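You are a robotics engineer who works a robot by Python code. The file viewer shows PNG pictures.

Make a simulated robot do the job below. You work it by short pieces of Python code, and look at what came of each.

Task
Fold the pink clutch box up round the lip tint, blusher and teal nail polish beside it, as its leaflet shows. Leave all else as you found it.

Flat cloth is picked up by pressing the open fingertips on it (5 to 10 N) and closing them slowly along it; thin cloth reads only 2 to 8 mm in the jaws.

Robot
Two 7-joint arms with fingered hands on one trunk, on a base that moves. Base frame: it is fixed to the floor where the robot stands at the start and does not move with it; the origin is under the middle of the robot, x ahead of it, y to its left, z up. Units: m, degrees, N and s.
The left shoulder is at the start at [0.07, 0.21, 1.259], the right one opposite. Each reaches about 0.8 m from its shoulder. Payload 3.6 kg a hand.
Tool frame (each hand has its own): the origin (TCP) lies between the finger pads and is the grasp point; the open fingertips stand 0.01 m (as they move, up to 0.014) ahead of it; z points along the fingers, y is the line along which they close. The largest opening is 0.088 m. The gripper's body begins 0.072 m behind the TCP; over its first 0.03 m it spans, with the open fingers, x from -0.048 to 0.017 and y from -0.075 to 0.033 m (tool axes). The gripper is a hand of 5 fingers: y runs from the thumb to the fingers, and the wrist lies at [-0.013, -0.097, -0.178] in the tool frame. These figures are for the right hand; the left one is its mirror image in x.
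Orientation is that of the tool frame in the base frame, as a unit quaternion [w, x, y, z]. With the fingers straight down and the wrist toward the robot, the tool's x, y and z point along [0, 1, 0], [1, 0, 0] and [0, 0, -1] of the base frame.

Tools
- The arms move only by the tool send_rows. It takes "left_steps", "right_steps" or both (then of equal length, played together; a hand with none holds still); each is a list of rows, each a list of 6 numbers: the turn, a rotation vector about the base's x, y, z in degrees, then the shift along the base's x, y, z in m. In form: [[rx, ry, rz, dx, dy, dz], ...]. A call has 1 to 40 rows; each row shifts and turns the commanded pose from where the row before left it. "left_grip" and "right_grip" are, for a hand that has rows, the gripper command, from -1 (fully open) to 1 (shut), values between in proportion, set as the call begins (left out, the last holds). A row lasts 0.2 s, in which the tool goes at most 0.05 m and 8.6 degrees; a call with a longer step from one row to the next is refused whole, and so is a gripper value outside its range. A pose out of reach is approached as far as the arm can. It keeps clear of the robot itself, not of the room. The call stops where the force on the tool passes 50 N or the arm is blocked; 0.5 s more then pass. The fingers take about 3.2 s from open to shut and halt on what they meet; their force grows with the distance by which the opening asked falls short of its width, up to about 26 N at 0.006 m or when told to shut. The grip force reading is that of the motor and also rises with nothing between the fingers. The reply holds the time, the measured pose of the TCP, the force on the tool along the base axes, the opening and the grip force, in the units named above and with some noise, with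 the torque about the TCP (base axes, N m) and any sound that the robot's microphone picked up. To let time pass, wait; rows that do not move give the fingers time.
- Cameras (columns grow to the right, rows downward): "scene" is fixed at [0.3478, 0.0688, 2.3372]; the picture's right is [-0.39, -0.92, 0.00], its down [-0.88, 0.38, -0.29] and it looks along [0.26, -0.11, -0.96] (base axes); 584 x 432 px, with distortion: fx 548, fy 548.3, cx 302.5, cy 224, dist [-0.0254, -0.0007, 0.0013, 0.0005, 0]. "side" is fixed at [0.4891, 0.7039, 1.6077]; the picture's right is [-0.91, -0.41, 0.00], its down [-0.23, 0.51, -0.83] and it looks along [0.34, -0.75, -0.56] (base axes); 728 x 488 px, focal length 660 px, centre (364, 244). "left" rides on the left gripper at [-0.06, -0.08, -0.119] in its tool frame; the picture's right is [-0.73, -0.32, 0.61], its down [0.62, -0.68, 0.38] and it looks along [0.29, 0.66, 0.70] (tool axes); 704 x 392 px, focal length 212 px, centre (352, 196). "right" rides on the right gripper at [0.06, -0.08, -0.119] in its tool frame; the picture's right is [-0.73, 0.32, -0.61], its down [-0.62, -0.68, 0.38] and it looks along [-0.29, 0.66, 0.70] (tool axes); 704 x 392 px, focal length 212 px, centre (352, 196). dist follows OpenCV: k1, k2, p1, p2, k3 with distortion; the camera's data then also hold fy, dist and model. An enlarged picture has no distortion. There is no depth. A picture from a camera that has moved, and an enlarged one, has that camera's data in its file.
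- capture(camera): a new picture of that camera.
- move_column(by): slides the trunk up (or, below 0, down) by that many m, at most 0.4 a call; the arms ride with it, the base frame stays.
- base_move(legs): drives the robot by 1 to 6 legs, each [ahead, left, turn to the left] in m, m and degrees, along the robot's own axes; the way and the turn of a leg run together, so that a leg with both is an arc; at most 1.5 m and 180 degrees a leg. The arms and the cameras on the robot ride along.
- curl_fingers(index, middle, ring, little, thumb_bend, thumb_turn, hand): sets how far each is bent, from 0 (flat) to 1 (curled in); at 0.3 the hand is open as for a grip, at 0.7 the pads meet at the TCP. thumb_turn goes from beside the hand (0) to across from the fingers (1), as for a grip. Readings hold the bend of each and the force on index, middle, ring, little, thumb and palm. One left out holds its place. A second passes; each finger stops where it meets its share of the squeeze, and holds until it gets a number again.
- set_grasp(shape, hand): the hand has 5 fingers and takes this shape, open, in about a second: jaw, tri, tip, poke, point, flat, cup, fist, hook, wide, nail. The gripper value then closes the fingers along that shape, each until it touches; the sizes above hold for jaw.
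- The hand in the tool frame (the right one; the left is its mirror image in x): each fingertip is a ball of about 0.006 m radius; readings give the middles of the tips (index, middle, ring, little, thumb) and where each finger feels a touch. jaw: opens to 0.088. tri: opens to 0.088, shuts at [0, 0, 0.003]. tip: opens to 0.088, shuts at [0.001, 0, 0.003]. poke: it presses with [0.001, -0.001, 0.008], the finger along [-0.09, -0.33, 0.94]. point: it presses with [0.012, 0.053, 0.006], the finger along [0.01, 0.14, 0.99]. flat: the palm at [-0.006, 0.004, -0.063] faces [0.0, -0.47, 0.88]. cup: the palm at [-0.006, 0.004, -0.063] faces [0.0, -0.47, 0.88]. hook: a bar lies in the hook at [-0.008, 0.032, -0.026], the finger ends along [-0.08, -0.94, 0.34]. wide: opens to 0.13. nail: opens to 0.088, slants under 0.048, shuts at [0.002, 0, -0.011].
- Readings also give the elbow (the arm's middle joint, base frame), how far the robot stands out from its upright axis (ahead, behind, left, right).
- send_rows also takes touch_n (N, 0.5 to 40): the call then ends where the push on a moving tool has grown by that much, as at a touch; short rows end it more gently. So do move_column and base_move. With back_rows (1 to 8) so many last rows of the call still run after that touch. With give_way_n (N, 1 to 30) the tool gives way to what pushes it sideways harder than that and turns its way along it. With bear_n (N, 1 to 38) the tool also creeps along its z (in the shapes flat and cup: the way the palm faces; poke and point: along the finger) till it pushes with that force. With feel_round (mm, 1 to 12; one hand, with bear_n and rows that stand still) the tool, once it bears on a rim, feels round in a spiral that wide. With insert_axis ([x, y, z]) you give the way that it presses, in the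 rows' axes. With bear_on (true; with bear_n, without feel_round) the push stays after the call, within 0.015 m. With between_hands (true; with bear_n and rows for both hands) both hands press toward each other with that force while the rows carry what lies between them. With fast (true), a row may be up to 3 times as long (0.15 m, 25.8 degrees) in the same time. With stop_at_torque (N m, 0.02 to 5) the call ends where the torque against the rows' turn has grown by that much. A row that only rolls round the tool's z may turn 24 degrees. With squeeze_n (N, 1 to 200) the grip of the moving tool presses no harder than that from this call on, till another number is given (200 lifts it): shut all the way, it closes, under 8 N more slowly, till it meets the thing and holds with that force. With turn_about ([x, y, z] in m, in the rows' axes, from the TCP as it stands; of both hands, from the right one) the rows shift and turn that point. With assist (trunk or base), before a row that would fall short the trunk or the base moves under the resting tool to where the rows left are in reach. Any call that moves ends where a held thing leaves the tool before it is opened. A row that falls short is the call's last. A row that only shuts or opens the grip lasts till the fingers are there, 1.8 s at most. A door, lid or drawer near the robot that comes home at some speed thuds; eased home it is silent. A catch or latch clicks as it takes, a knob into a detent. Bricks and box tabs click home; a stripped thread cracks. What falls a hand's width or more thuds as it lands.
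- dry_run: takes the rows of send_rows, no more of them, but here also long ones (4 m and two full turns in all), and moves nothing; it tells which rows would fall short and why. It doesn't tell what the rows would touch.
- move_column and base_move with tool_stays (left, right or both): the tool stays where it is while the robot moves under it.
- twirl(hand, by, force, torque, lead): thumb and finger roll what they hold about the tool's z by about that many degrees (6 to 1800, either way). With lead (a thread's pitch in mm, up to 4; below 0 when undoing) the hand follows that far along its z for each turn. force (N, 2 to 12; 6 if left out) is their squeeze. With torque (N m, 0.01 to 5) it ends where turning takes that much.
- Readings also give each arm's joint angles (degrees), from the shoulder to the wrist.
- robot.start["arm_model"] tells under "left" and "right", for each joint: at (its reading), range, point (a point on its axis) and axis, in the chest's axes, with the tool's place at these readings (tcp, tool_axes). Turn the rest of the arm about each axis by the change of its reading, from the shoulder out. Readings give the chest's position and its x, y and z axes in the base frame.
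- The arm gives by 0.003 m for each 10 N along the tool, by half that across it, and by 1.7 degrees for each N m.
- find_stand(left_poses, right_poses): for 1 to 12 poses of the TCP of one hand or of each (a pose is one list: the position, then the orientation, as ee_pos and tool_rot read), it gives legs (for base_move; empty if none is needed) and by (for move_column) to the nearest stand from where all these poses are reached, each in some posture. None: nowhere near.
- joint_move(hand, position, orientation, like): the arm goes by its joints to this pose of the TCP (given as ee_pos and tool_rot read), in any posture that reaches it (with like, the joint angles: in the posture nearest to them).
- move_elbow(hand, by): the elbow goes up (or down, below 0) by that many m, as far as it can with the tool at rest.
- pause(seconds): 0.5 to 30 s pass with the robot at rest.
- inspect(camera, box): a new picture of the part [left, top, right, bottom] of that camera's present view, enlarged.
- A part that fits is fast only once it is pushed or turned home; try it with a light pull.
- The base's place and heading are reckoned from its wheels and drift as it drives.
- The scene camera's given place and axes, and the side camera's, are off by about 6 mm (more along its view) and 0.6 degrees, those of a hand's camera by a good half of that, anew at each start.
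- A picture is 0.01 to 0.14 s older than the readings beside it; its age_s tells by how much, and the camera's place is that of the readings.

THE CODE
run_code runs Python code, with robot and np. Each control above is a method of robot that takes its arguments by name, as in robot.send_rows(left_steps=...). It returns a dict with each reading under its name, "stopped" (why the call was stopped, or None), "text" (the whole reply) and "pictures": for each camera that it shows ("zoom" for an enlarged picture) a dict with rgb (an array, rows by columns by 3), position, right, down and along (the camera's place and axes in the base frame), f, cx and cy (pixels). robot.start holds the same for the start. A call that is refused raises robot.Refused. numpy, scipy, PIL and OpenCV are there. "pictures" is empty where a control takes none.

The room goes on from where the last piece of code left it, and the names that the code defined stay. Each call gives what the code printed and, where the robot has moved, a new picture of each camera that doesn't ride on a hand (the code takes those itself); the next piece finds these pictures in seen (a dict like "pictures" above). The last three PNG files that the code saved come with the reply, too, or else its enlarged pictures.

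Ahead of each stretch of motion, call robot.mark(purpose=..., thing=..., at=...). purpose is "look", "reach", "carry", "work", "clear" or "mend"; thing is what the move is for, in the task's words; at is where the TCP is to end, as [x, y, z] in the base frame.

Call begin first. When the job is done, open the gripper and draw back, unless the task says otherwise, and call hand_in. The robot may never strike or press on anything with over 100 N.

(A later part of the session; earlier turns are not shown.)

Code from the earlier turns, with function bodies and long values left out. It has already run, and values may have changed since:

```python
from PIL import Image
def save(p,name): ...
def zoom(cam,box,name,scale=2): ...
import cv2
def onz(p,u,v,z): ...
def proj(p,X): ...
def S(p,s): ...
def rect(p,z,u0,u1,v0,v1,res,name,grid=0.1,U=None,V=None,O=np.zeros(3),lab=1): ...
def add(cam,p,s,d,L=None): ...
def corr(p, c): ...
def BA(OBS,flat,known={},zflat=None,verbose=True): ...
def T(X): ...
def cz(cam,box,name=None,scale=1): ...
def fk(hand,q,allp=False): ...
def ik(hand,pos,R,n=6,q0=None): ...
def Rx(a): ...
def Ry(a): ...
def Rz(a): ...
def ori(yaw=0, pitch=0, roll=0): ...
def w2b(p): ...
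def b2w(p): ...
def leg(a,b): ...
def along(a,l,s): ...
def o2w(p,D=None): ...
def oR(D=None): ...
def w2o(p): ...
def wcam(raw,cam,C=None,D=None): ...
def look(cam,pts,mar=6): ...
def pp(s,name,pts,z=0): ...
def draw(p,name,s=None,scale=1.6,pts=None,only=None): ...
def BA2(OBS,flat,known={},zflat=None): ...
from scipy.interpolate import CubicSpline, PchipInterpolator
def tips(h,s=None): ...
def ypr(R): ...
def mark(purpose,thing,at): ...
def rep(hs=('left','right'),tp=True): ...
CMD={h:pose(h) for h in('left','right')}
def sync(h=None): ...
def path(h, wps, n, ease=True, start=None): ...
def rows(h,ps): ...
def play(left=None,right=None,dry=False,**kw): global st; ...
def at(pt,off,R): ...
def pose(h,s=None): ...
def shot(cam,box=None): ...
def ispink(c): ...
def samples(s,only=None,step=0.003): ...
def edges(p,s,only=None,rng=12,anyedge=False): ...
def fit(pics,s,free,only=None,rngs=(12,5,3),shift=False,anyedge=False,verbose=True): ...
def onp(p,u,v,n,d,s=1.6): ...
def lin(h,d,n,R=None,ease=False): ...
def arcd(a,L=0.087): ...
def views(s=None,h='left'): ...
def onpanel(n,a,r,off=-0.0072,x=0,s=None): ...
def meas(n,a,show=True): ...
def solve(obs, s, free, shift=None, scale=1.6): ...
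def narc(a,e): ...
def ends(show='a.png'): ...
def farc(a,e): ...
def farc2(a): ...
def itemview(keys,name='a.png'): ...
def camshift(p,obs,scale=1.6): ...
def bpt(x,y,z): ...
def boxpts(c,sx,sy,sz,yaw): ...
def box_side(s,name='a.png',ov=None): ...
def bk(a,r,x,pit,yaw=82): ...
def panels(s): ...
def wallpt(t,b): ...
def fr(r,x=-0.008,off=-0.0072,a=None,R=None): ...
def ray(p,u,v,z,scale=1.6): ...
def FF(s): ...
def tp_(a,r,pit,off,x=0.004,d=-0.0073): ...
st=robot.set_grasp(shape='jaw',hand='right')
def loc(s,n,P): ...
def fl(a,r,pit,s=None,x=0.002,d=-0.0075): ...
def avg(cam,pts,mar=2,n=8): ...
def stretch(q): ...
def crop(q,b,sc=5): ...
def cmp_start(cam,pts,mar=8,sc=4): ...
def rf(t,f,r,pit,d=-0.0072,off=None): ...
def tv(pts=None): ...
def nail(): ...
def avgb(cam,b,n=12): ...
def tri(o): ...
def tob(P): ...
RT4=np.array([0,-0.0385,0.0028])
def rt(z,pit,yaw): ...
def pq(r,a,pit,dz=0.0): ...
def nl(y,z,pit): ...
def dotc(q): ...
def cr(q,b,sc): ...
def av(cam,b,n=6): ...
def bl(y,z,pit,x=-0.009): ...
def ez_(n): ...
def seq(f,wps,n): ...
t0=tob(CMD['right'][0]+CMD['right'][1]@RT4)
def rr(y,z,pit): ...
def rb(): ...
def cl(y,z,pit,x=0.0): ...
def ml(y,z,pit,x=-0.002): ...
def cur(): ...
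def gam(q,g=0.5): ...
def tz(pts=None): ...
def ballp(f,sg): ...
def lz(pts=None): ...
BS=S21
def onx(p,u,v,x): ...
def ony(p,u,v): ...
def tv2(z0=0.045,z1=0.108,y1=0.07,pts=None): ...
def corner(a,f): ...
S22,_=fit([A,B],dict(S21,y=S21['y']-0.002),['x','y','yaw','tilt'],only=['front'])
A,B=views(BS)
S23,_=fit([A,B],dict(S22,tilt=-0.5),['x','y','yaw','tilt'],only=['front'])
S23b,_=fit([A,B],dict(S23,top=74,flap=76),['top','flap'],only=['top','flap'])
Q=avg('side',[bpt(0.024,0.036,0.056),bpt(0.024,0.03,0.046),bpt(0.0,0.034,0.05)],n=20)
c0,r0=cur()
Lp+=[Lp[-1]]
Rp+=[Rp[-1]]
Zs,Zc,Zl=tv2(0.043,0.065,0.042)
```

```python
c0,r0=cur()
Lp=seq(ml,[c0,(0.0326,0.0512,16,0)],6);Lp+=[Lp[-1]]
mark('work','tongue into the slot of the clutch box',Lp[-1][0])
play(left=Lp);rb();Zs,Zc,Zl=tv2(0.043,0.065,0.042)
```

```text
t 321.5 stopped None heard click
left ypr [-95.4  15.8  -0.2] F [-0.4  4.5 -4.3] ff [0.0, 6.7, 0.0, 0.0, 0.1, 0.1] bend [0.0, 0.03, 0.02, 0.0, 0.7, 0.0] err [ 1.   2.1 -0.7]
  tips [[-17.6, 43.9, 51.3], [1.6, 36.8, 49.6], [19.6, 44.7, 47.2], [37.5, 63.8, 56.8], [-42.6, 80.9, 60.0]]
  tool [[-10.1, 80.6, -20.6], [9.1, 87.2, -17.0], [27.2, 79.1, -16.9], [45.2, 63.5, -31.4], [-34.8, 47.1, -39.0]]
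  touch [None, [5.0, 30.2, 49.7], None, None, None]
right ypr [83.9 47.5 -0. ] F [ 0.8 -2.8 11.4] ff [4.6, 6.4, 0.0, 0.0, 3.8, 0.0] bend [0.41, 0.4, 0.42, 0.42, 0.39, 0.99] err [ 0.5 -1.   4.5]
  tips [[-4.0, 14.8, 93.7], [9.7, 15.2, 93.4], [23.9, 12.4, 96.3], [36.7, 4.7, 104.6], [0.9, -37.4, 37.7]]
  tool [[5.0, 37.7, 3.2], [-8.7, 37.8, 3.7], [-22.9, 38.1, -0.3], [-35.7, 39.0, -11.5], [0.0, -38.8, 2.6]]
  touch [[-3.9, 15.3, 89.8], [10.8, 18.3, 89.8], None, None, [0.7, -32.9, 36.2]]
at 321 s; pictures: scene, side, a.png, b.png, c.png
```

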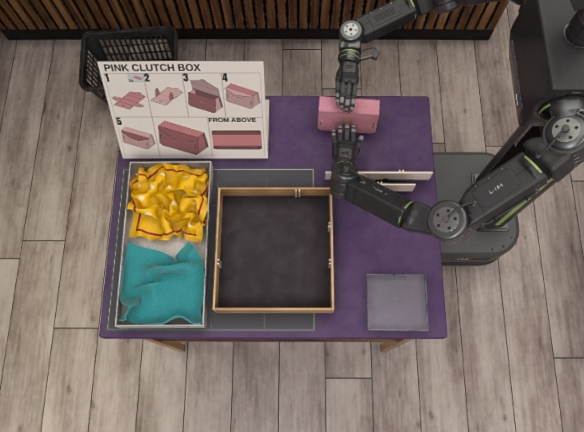

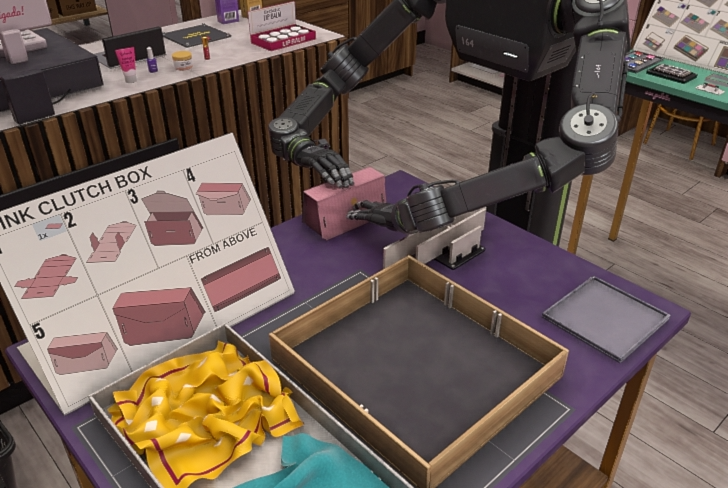

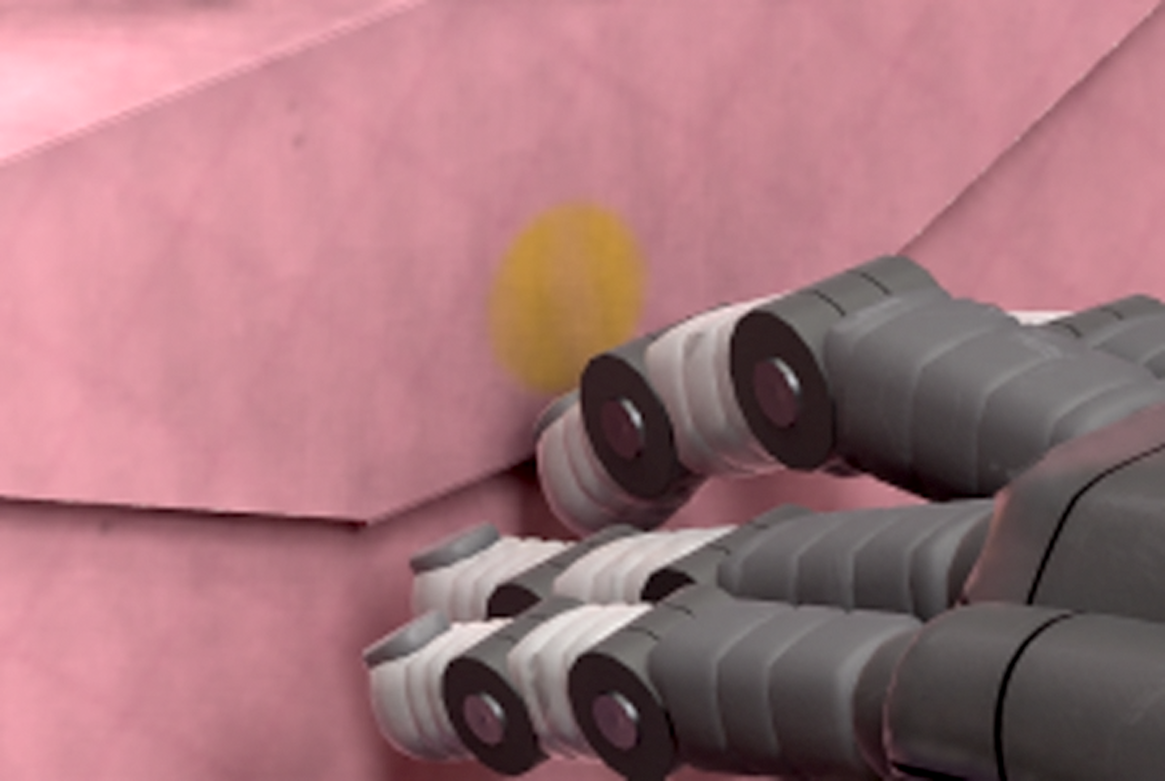

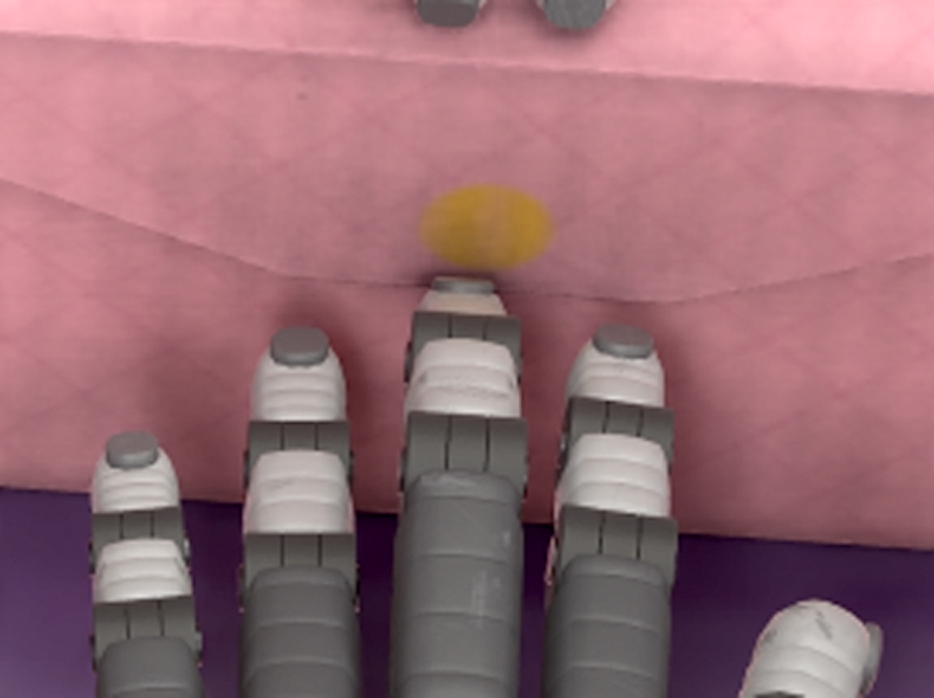

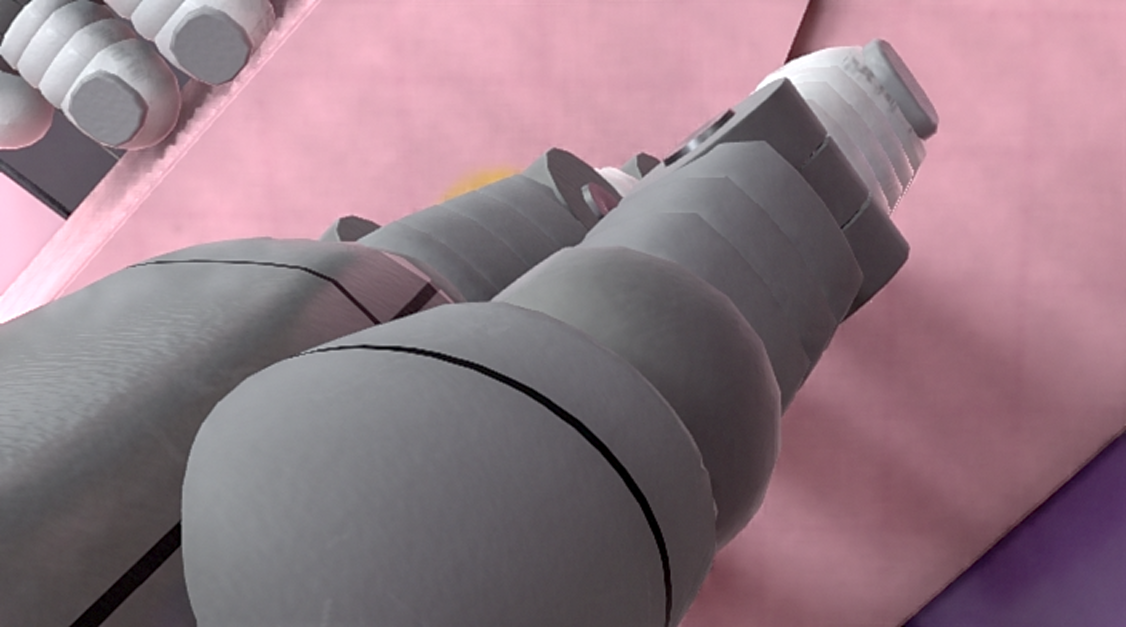

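```python
A,B=views(BS)
S24,_=fit([A,B],S23,['x','y','yaw'],only=['front'])
S24b,_=fit([A,B],dict(S24,top=81,flap=76),['top','flap'],only=['top','flap'])
for nm,(u1,v1),(u2,v2) in [('flap far',(366,522),(287,275))]:
    print(nm,np.round(tob(tri([(Zs,u1,v1),(Zc,u2,v2)]))*1000,1))
print(np.round([tob(p)*1000 for p in pp(S24b,'front',panels(S24b)['front'][3][2])],1).tolist())
Q=avg('side',[bpt(0.085,0.024,0.092),bpt(0.085,0.03,0.06),bpt(0.06,0.0,0.09)],n=10);draw(gam(Q,0.8),'a.png')
draw(A,'b.png')
c0,r0=cur();print(c0,r0)
N=14
def prof(wps,ts,n): return PchipInterpolator(ts,np.array(wps,float))(np.arange(1,n+1))
WL=prof([c0,(0.039,0.0508,16,0),(0.052,0.062,14,0),(0.085,0.13,8,-0.015),(0.12,0.21,0,-0.05)],[0,2,5,9,N],N)
def r3(x,y,z,pit): return at(bpt(x,y,z),RT4,ori(83.8,pit,0))
WR=prof([(t0[0],*r0),(t0[0],-0.0375,0.0365,47.2),(t0[0],-0.046,0.047,47.5),(-0.012,-0.08,0.10,38),(-0.04,-0.12,0.19,25)],[0,2,5,9,N],N)
Lp=[ml(*w) for w in WL];Rp=[r3(*w) for w in WR]
print(np.round(WL,3),np.round(WR,3))
play(left=Lp,right=Rp,dry=True)
print('elbow',o2w(st['right_elbow']),'wrist now',CMD['right'][0]+CMD['right'][1]@[-0.013,-0.097,-0.178],[np.round(p+R@[-0.013,-0.097,-0.178],3) for p,R in Rp[4::3]])
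Sc_=shot('scene');Sd_=shot('side')
Image.fromarray(np.asarray(Sc_['rgb']).astype(np.uint8)).resize((934,691)).save('c.png')
print(o2w([0,0,0]),[ray(Sc_,u,v,o2w([0,0,0])[2]) for u,v in[(500,63),(780,63)]])
```

```text
n [48, 88] med 0.42 {'x': 0.0144, 'y': -0.0077, 'yaw': -5.3731} shift []
n [33, 38] med 0.5 {'top': 80.6785, 'flap': 74.4384} shift []
flap far [21.6 31.7 48.8]
[[-18.1, 27.7, 47.5], [16.9, 28.0, 47.5], [16.9, 27.3, 51.5], [-18.1, 27.0, 51.5]]
(np.float64(0.03259999999999999), np.float64(0.05119999999999999), np.float64(16.0), np.float64(9.294360476009519e-19)) (np.float64(-0.03629999999999999), np.float64(0.03349999999999999), np.float64(47.0))
[[ 0.036  0.051 16.     0.   ]
 [ 0.039  0.051 16.     0.   ]
 [ 0.043  0.052 15.683  0.   ]
 [ 0.047  0.056 14.921  0.   ]
 [ 0.052  0.062 14.     0.   ]
 [ 0.059  0.073 12.843 -0.001]
 [ 0.068  0.091 11.32  -0.005]
 [ 0.077  0.111  9.637 -0.01 ]
 [ 0.085  0.13   8.    -0.015]
 [ 0.092  0.146  6.443 -0.02 ]
 [ 0.1    0.163  4.865 -0.027]
 [ 0.107  0.179  3.266 -0.034]
 [ 0.114  0.194  1.644 -0.041]
 [ 0.12   0.21   0.    -0.05 ]] [[ 0.    -0.037  0.035 47.1  ]
 [ 0.    -0.038  0.036 47.2  ]
 [ 0.    -0.039  0.039 47.322]
 [ 0.    -0.042  0.042 47.444]
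 [ 0.    -0.046  0.047 47.5  ]
 [-0.001 -0.052  0.055 46.48 ]
 [-0.004 -0.061  0.069 43.989]
 [-0.008 -0.071  0.084 40.878]
 [-0.012 -0.08   0.1   38.   ]
 [-0.016 -0.088  0.116 35.498]
 [-0.021 -0.096  0.133 32.948]
 [-0.027 -0.104  0.151 30.348]
 [-0.033 -0.112  0.17  27.699]
 [-0.04  -0.12   0.19  25.   ]]
every row is in reach
left fingertips at the last pose, as now bent (base frame): [[0.855, -0.347, 1.075], [0.869, -0.333, 1.071], [0.87, -0.313, 1.071], [0.864, -0.289, 1.084], [0.814, -0.353, 1.093]]
right fingertips at the last pose, as now bent (base frame): [[1.026, -0.413, 1.082], [1.033, -0.4, 1.082], [1.04, -0.389, 1.085], [1.05, -0.379, 1.096], [1.09, -0.441, 1.05]]
elbow [-0.2666 -0.3145  0.181 ] wrist now [ 0.0058 -0.2145  0.114 ] [array([ 0.005, -0.225,  0.126]), array([-0.005, -0.238,  0.183]), array([-0.019, -0.247,  0.253]), array([-0.038, -0.251,  0.329])]
[-0.0302  1.0508 -0.8612] [array([ 0.0806, -0.9053, -0.8612]), array([-0.7869, -0.8923, -0.8612])]
at 321 s; pictures: scene, side, a.png, b.png, c.png
```

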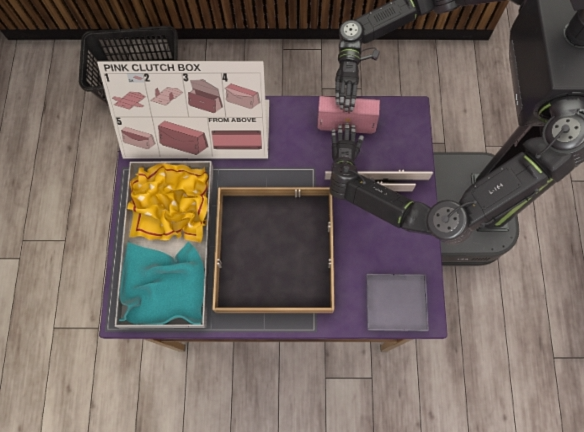

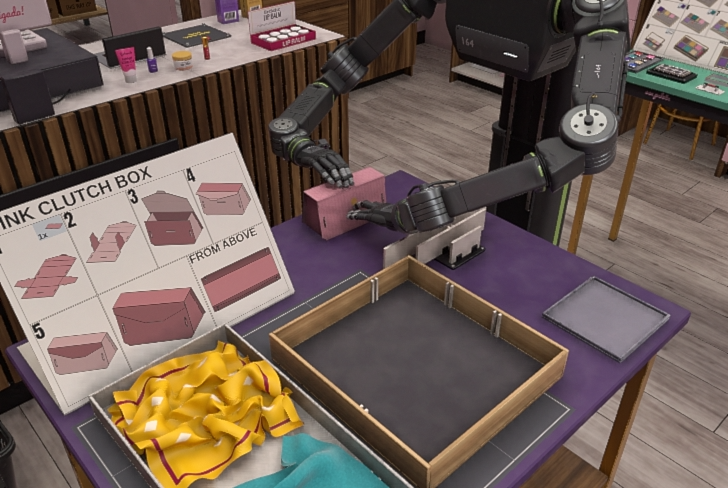

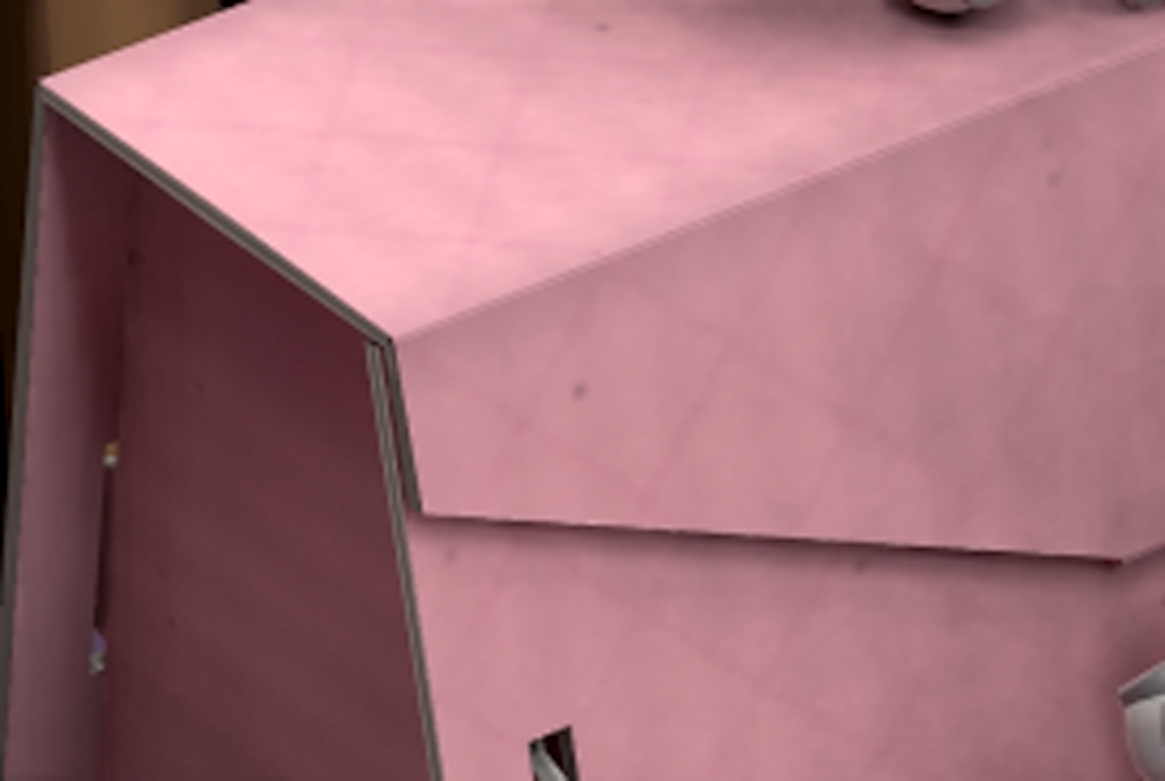

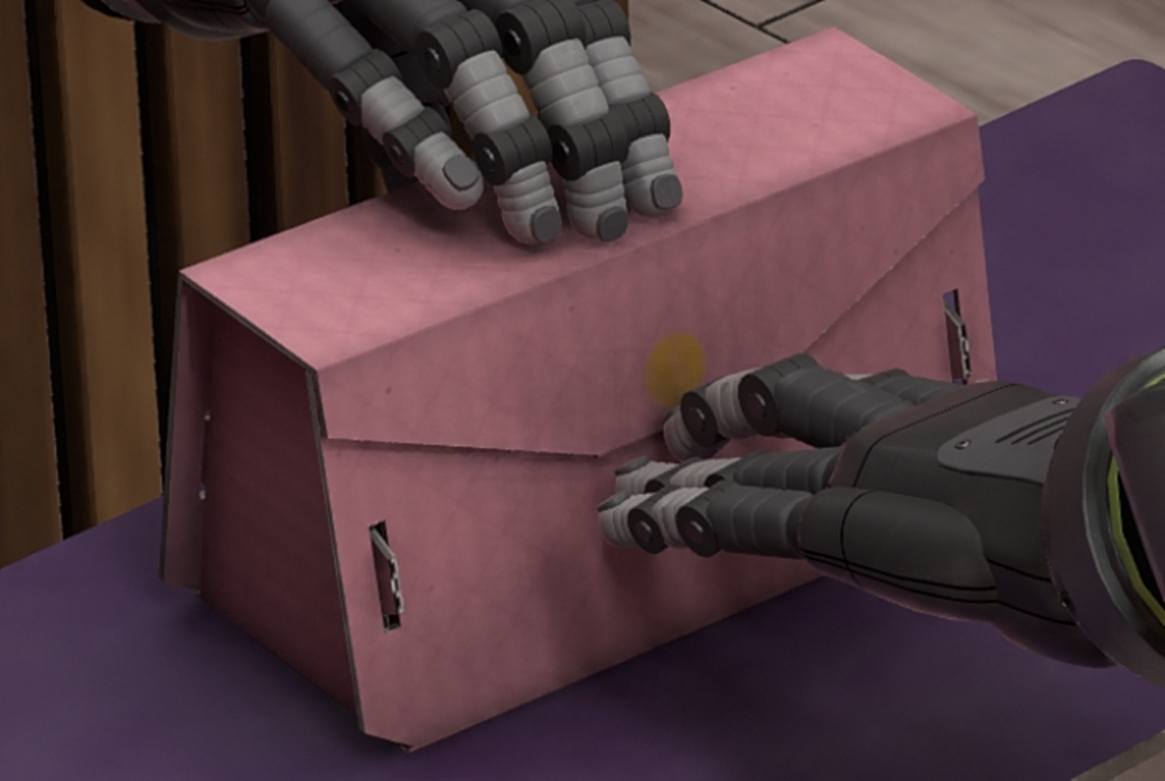

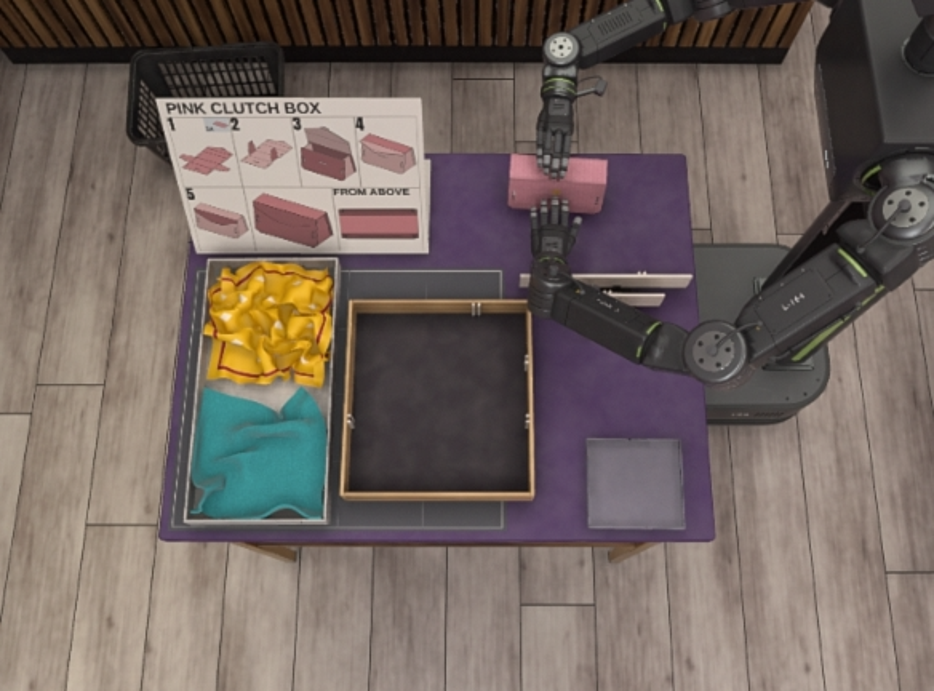

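```python
c0,r0=cur()
Lp=seq(ml,[c0,(0.0292,0.0512,16,0)],4);Lp+=[Lp[-1]]
Rp=seq(rr,[r0,(-0.0358,0.0342,47)],4);Rp+=[Rp[-1]]
mark('work','tongue into the slot of the clutch box',Lp[-1][0])
play(left=Lp,right=Rp);rb();Zs,Zc,Zl=tv2(0.043,0.065,0.042)
A,B=views(BS)
S25,_=fit([A,B],S24,['x','y','yaw'],only=['front'])
S25b,_=fit([A,B],dict(S25,top=81,flap=76),['top','flap'],only=['top','flap'])
Q=avg('side',[bpt(0.085,0.024,0.092),bpt(0.085,0.03,0.06),bpt(0.06,0.0,0.09)],n=10);draw(gam(Q,0.8),'c.png')
```

```text
t 323.1 stopped None heard None
left ypr [-95.3  15.9  -0.3] F [ 0.4  7.3 -5. ] ff [0.0, 9.0, 0.0, 0.1, 0.0, 0.0] bend [0.0, 0.01, 0.01, 0.0, 0.7, 0.0] err [-0.7  2.9 -0.8]
  tips [[-19.1, 41.4, 51.3], [0.5, 32.6, 48.3], [18.3, 40.6, 47.6], [36.0, 61.4, 56.8], [-44.2, 78.4, 60.0]]
  tool [[-10.1, 80.6, -20.6], [9.4, 88.5, -15.3], [27.3, 80.8, -16.8], [45.2, 63.5, -31.4], [-34.8, 47.1, -39.0]]
  touch [None, [2.8, 27.7, 49.6], None, None, None]
right ypr [83.7 47.6 -0.1] F [-0.1 -5.6 10.1] ff [4.3, 7.0, 0.0, 0.0, 4.8, 0.1] bend [0.42, 0.42, 0.42, 0.42, 0.42, 0.99] err [-1.  -2.3  3.7]
  tips [[-5.2, 12.8, 93.4], [8.5, 13.3, 92.5], [22.4, 11.4, 96.3], [35.1, 3.7, 104.5], [-0.7, -39.1, 36.7]]
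  tool [[4.7, 36.8, 2.5], [-9.0, 36.5, 3.5], [-22.9, 38.1, -0.3], [-35.7, 39.0, -11.5], [0.0, -40.0, 2.5]]
  touch [[-5.9, 14.2, 87.9], [10.1, 15.9, 89.5], None, None, [-0.1, -34.4, 36.2]]
n [45, 85] med 0.53 {'x': 0.0144, 'y': -0.0093, 'yaw': -5.3082} shift []
n [26, 38] med 0.5 {'top': 80.4547, 'flap': 76.5482} shift []
at 323 s; pictures: scene, side, a.png, b.png, c.png
```

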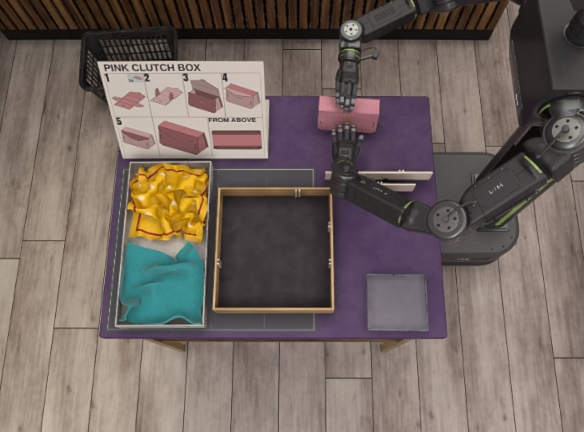

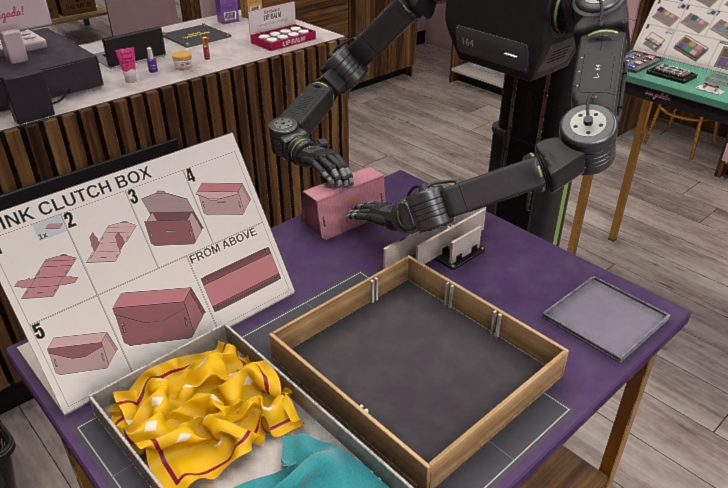

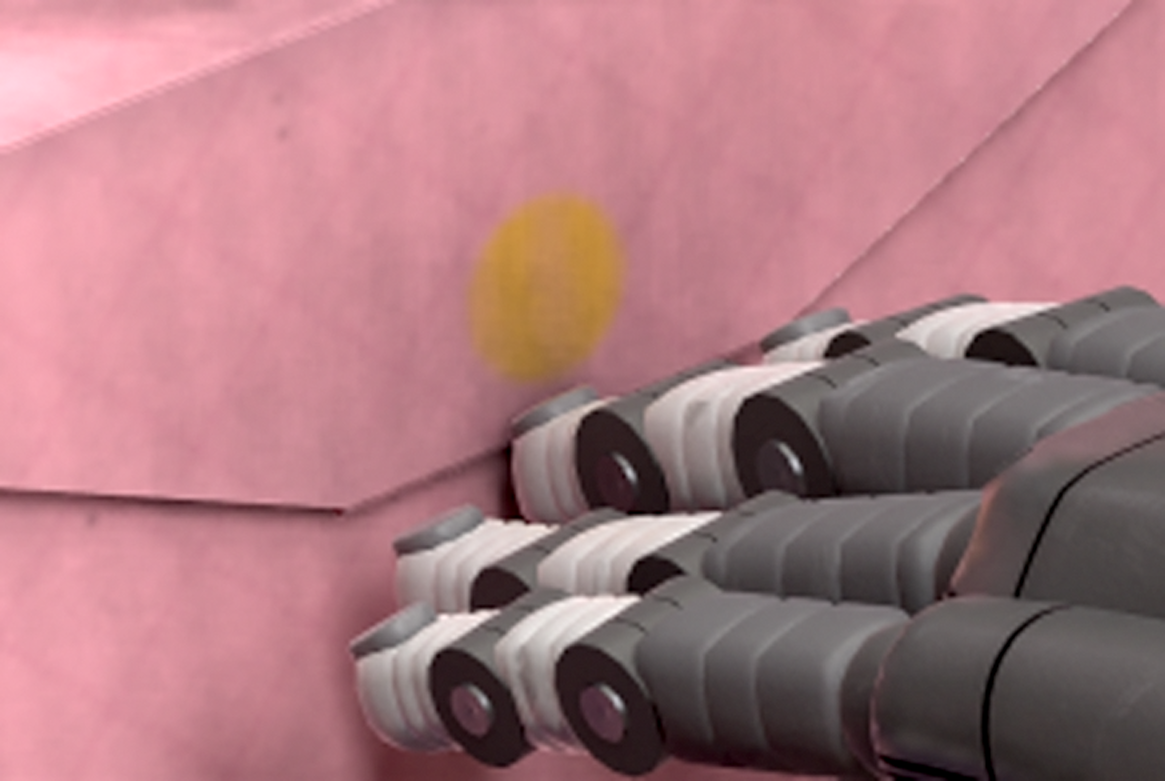

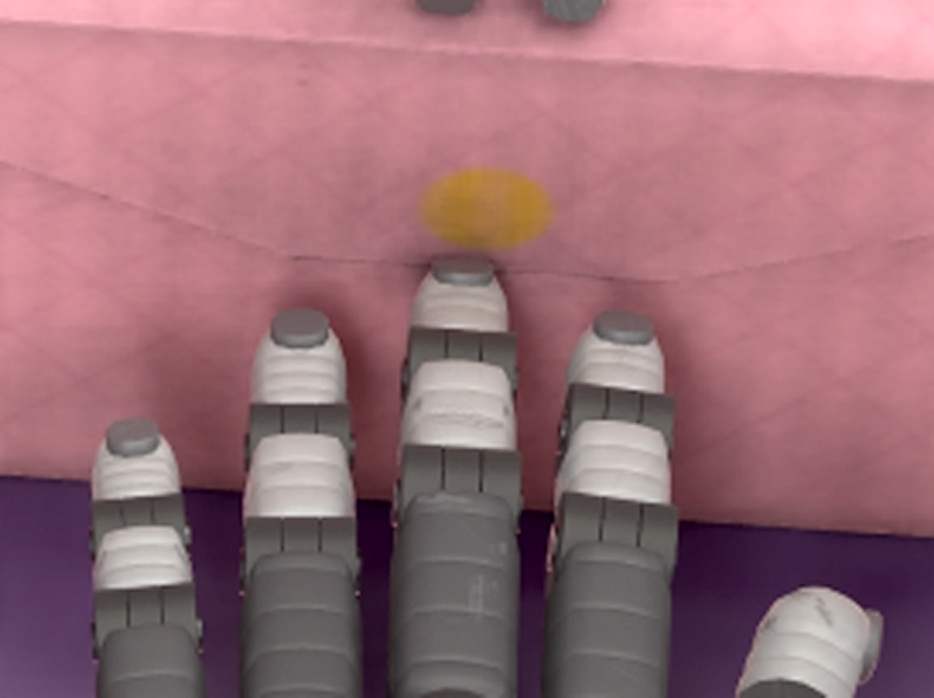

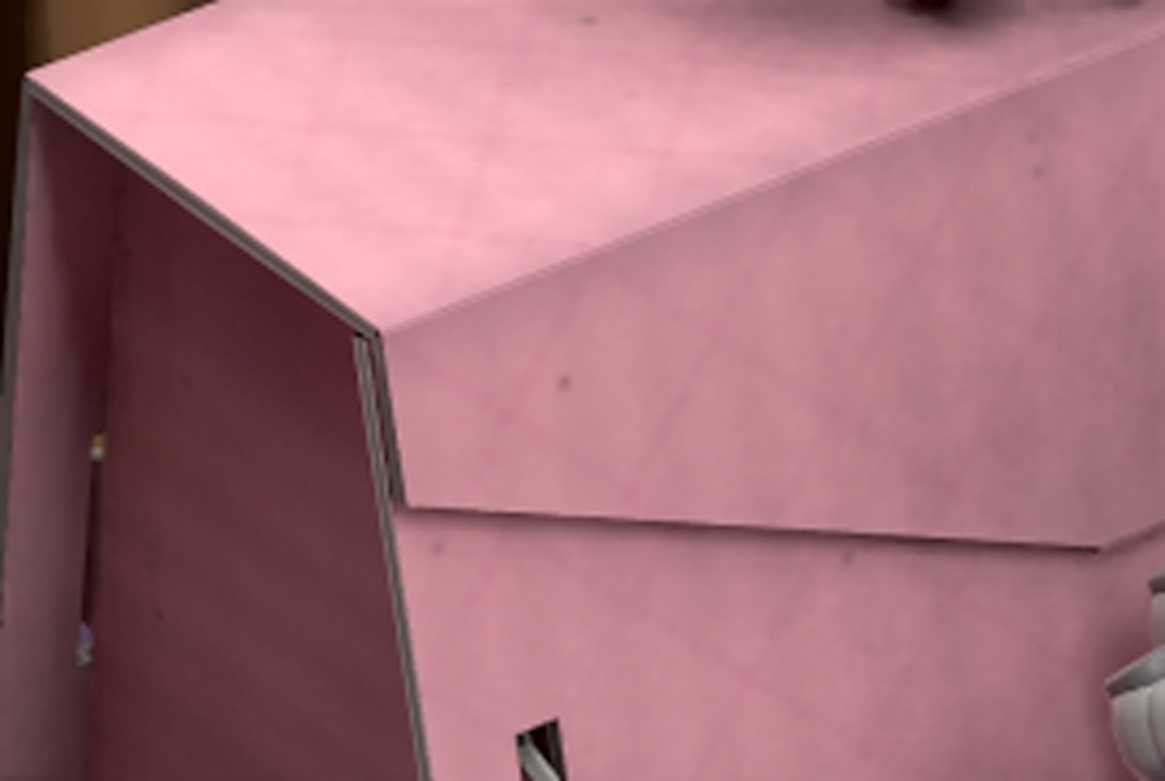

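```python
c0,r0=cur();N=15
WL=prof([c0,(0.039,0.0505,16,0),(0.052,0.061,14,0),(0.085,0.13,8,-0.015),(0.12,0.21,0,-0.05)],[0,3,6,10,N],N)
WR=prof([(t0[0],*r0),(t0[0],-0.0385,0.0365,47.2),(t0[0],-0.047,0.047,47.5),(-0.012,-0.082,0.10,38),(-0.04,-0.12,0.19,25)],[0,3,6,10,N],N)
Lp=[ml(*w) for w in WL];Rp=[r3(*w) for w in WR]
mark('clear','pink clutch box',Rp[-1][0])
play(left=Lp,right=Rp,left_grip=-1,right_grip=-1);rb()
A,B=views(BS)
S26,_=fit([A,B],S25,['x','y','yaw'],only=['front'])
S26b,_=fit([A,B],dict(S26,top=80,flap=76),['top','flap'],only=['top','flap'])
draw(A,'a.png');draw(B,'b.png')
Ql=avg('left',np.vstack([pp(S26b,n,v[2]) for n,v in panels(S26b).items()]),n=4);draw(Ql,'c.png')
print(st['right_width'],st['left_shape'])
```

```text
t 326.8 stopped None heard None
left ypr [-95.6   0.    0.3] F [ 0.  -0.1  0.3] ff [0.1, 0.0, 0.1, 0.0, 0.1, 0.0] bend [0.0, 0.01, 0.01, 0.0, 0.7, 0.0] err [1.1 2.7 0.5]
  tips [[-68.0, 131.5, 214.2], [-48.4, 126.2, 206.8], [-30.5, 131.5, 210.6], [-12.8, 149.0, 225.3], [-93.0, 164.8, 232.5]]
  tool [[-10.1, 80.6, -20.6], [9.4, 86.0, -13.1], [27.3, 80.8, -16.8], [45.2, 63.5, -31.4], [-34.8, 47.1, -39.0]]
  touch []
right ypr [83.5 25.1 -0.4] F [0.8 0.1 0. ] ff [0.0, 0.0, 0.0, 0.0, 0.0, 0.0] bend [0.31, 0.3, 0.3, 0.31, 0.27, 0.97] err [ 0.2 -1.1  0.8]
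  tips [[-44.1, -41.6, 228.6], [-30.0, -40.4, 228.6], [-17.5, -42.1, 231.0], [-3.7, -51.1, 244.7], [-40.1, -132.8, 187.1]]
  tool [[4.8, 49.5, 2.2], [-9.3, 50.6, 2.8], [-21.8, 50.2, 0.1], [-35.8, 47.9, -16.0], [0.2, -50.7, 1.1]]
  touch []
n [60, 76] med 0.37 {'x': 0.015, 'y': -0.0115, 'yaw': -6.5965} shift []
n [24, 38] med 0.5 {'top': 80.5528, 'flap': 73.1365} shift []
0.0854 flat
at 327 s; pictures: scene, side, a.png, b.png, c.png
```

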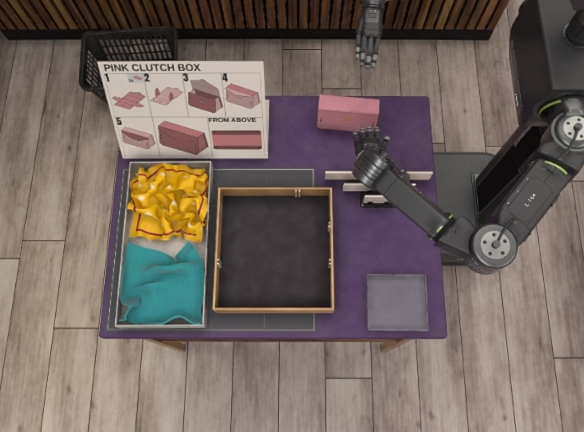

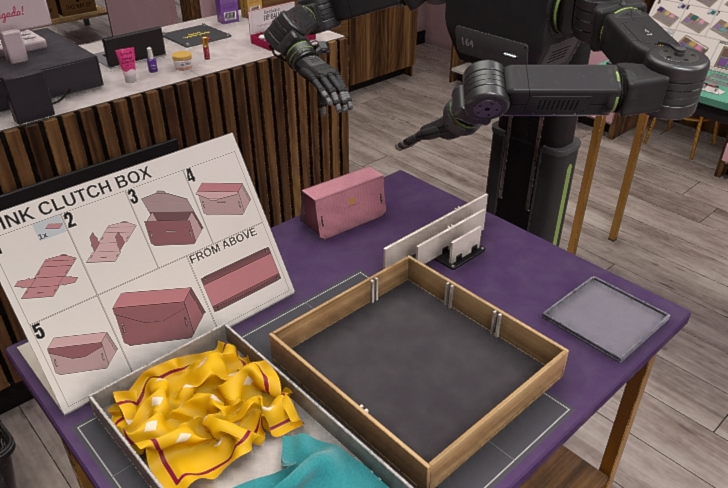

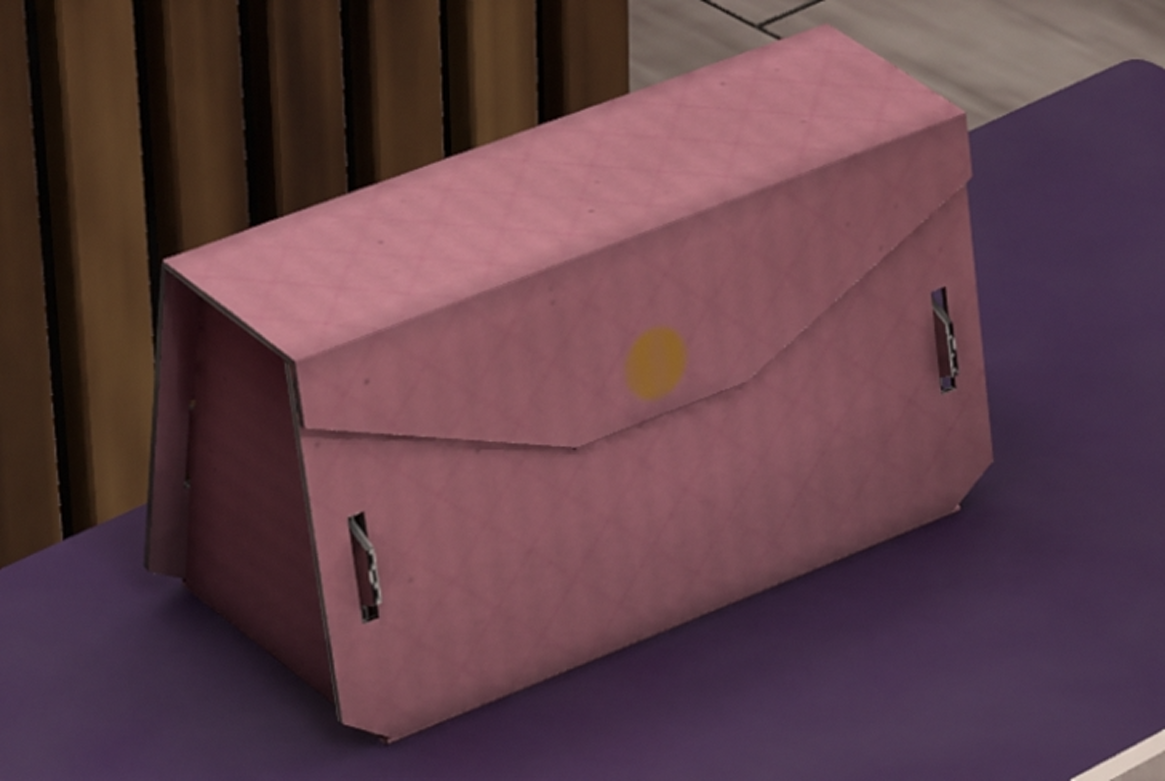

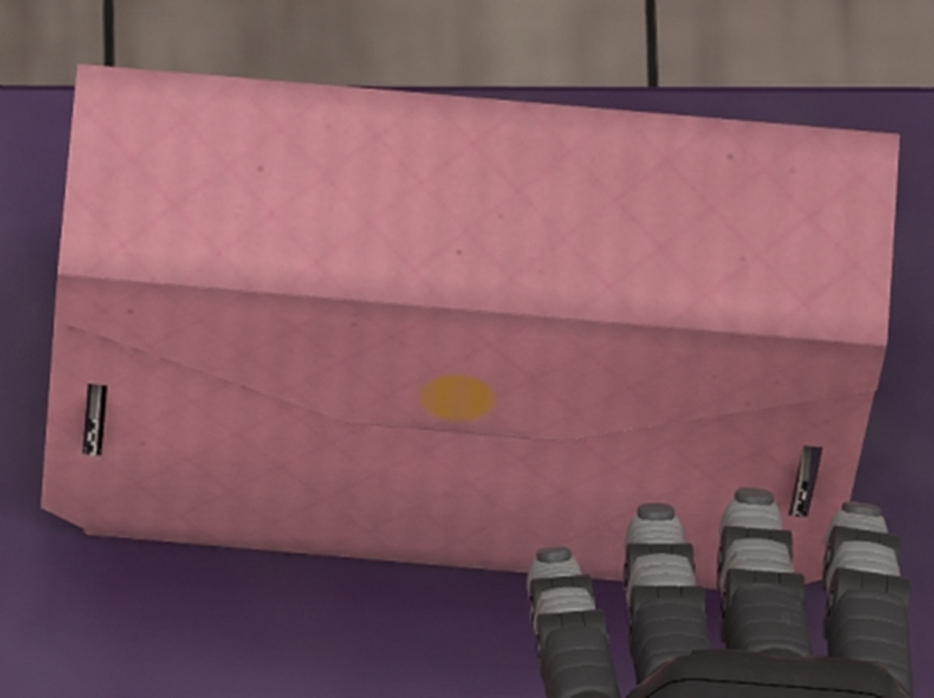

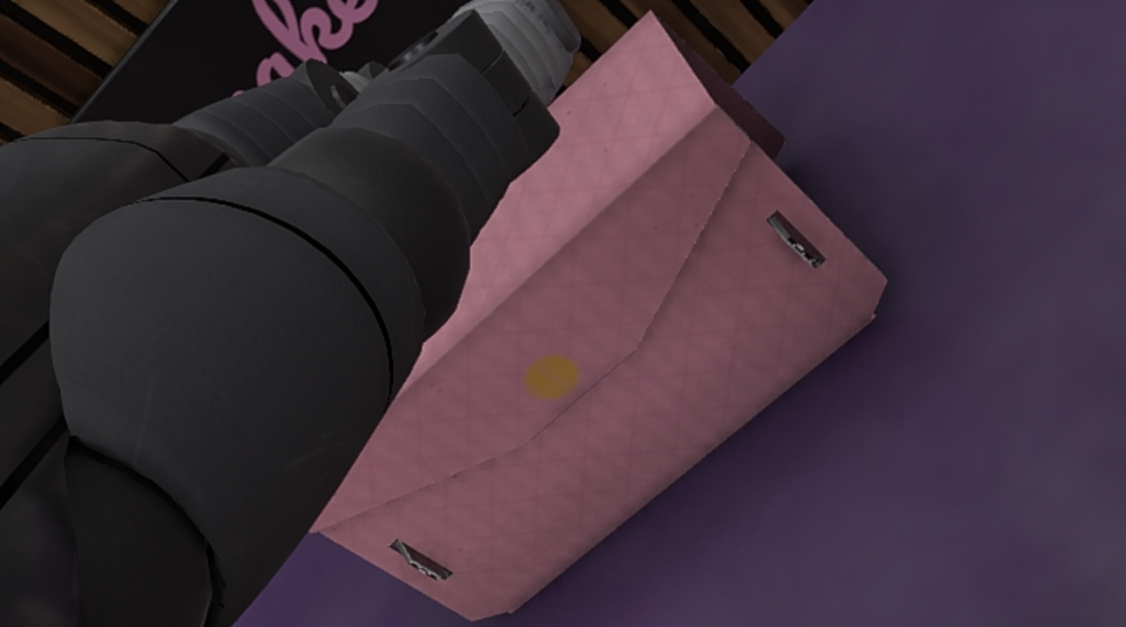

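```python
BS=S26
PQ=[bpt(0.03,0.035,0.06),bpt(0.03,0.03,0.042),bpt(-0.03,0.035,0.06),bpt(-0.03,0.03,0.042)]
Qa=avg('side',PQ,n=8)
st=robot.pause(seconds=3);print(st['time'],st.get('heard'))
Qb=avg('side',PQ,n=8)
print('shift px',cv2.phaseCorrelate(Qa['rgb'].mean(2),Qb['rgb'].mean(2)))
A,B=views(BS)
S27,_=fit([A,B],S26,['x','y','yaw'],only=['front'])
S27b,_=fit([A,B],dict(S27,top=80,flap=75),['top','flap'],only=['top','flap'])
Qr=avg('right',np.vstack([pp(S27b,n,v[2]) for n,v in panels(S27b).items()]),n=4)
Image.fromarray(np.hstack([gam(Qa,0.9)['rgb'],gam(Qb,0.9)['rgb']]).astype(np.uint8)).save('a.png')
draw(gam(Qr,0.8),'b.png')
s0=np.asarray(robot.start['pictures']['scene']['rgb']).astype(np.uint8);s1=np.asarray(shot('scene')['rgb']).astype(np.uint8)
d0=np.asarray(robot.start['pictures']['side']['rgb']).astype(np.uint8);d1=np.asarray(shot('side')['rgb']).astype(np.uint8)
Image.fromarray(np.vstack([cv2.resize(np.hstack([s0,s1]),(1752,648)),cv2.resize(np.hstack([d0,d1]),(1752,587))])).save('c.png')
```

```text
329.8 None
shift px ((0.4938842157749832, 0.011601554396861502), 0.9933884254341413)
n [59, 75] med 0.36 {'x': 0.015, 'y': -0.0114, 'yaw': -6.5912} shift []
n [25, 38] med 0.73 {'top': 80.6541, 'flap': 73.8074} shift []
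at 330 s; pictures: scene, side, a.png, b.png, c.png
```

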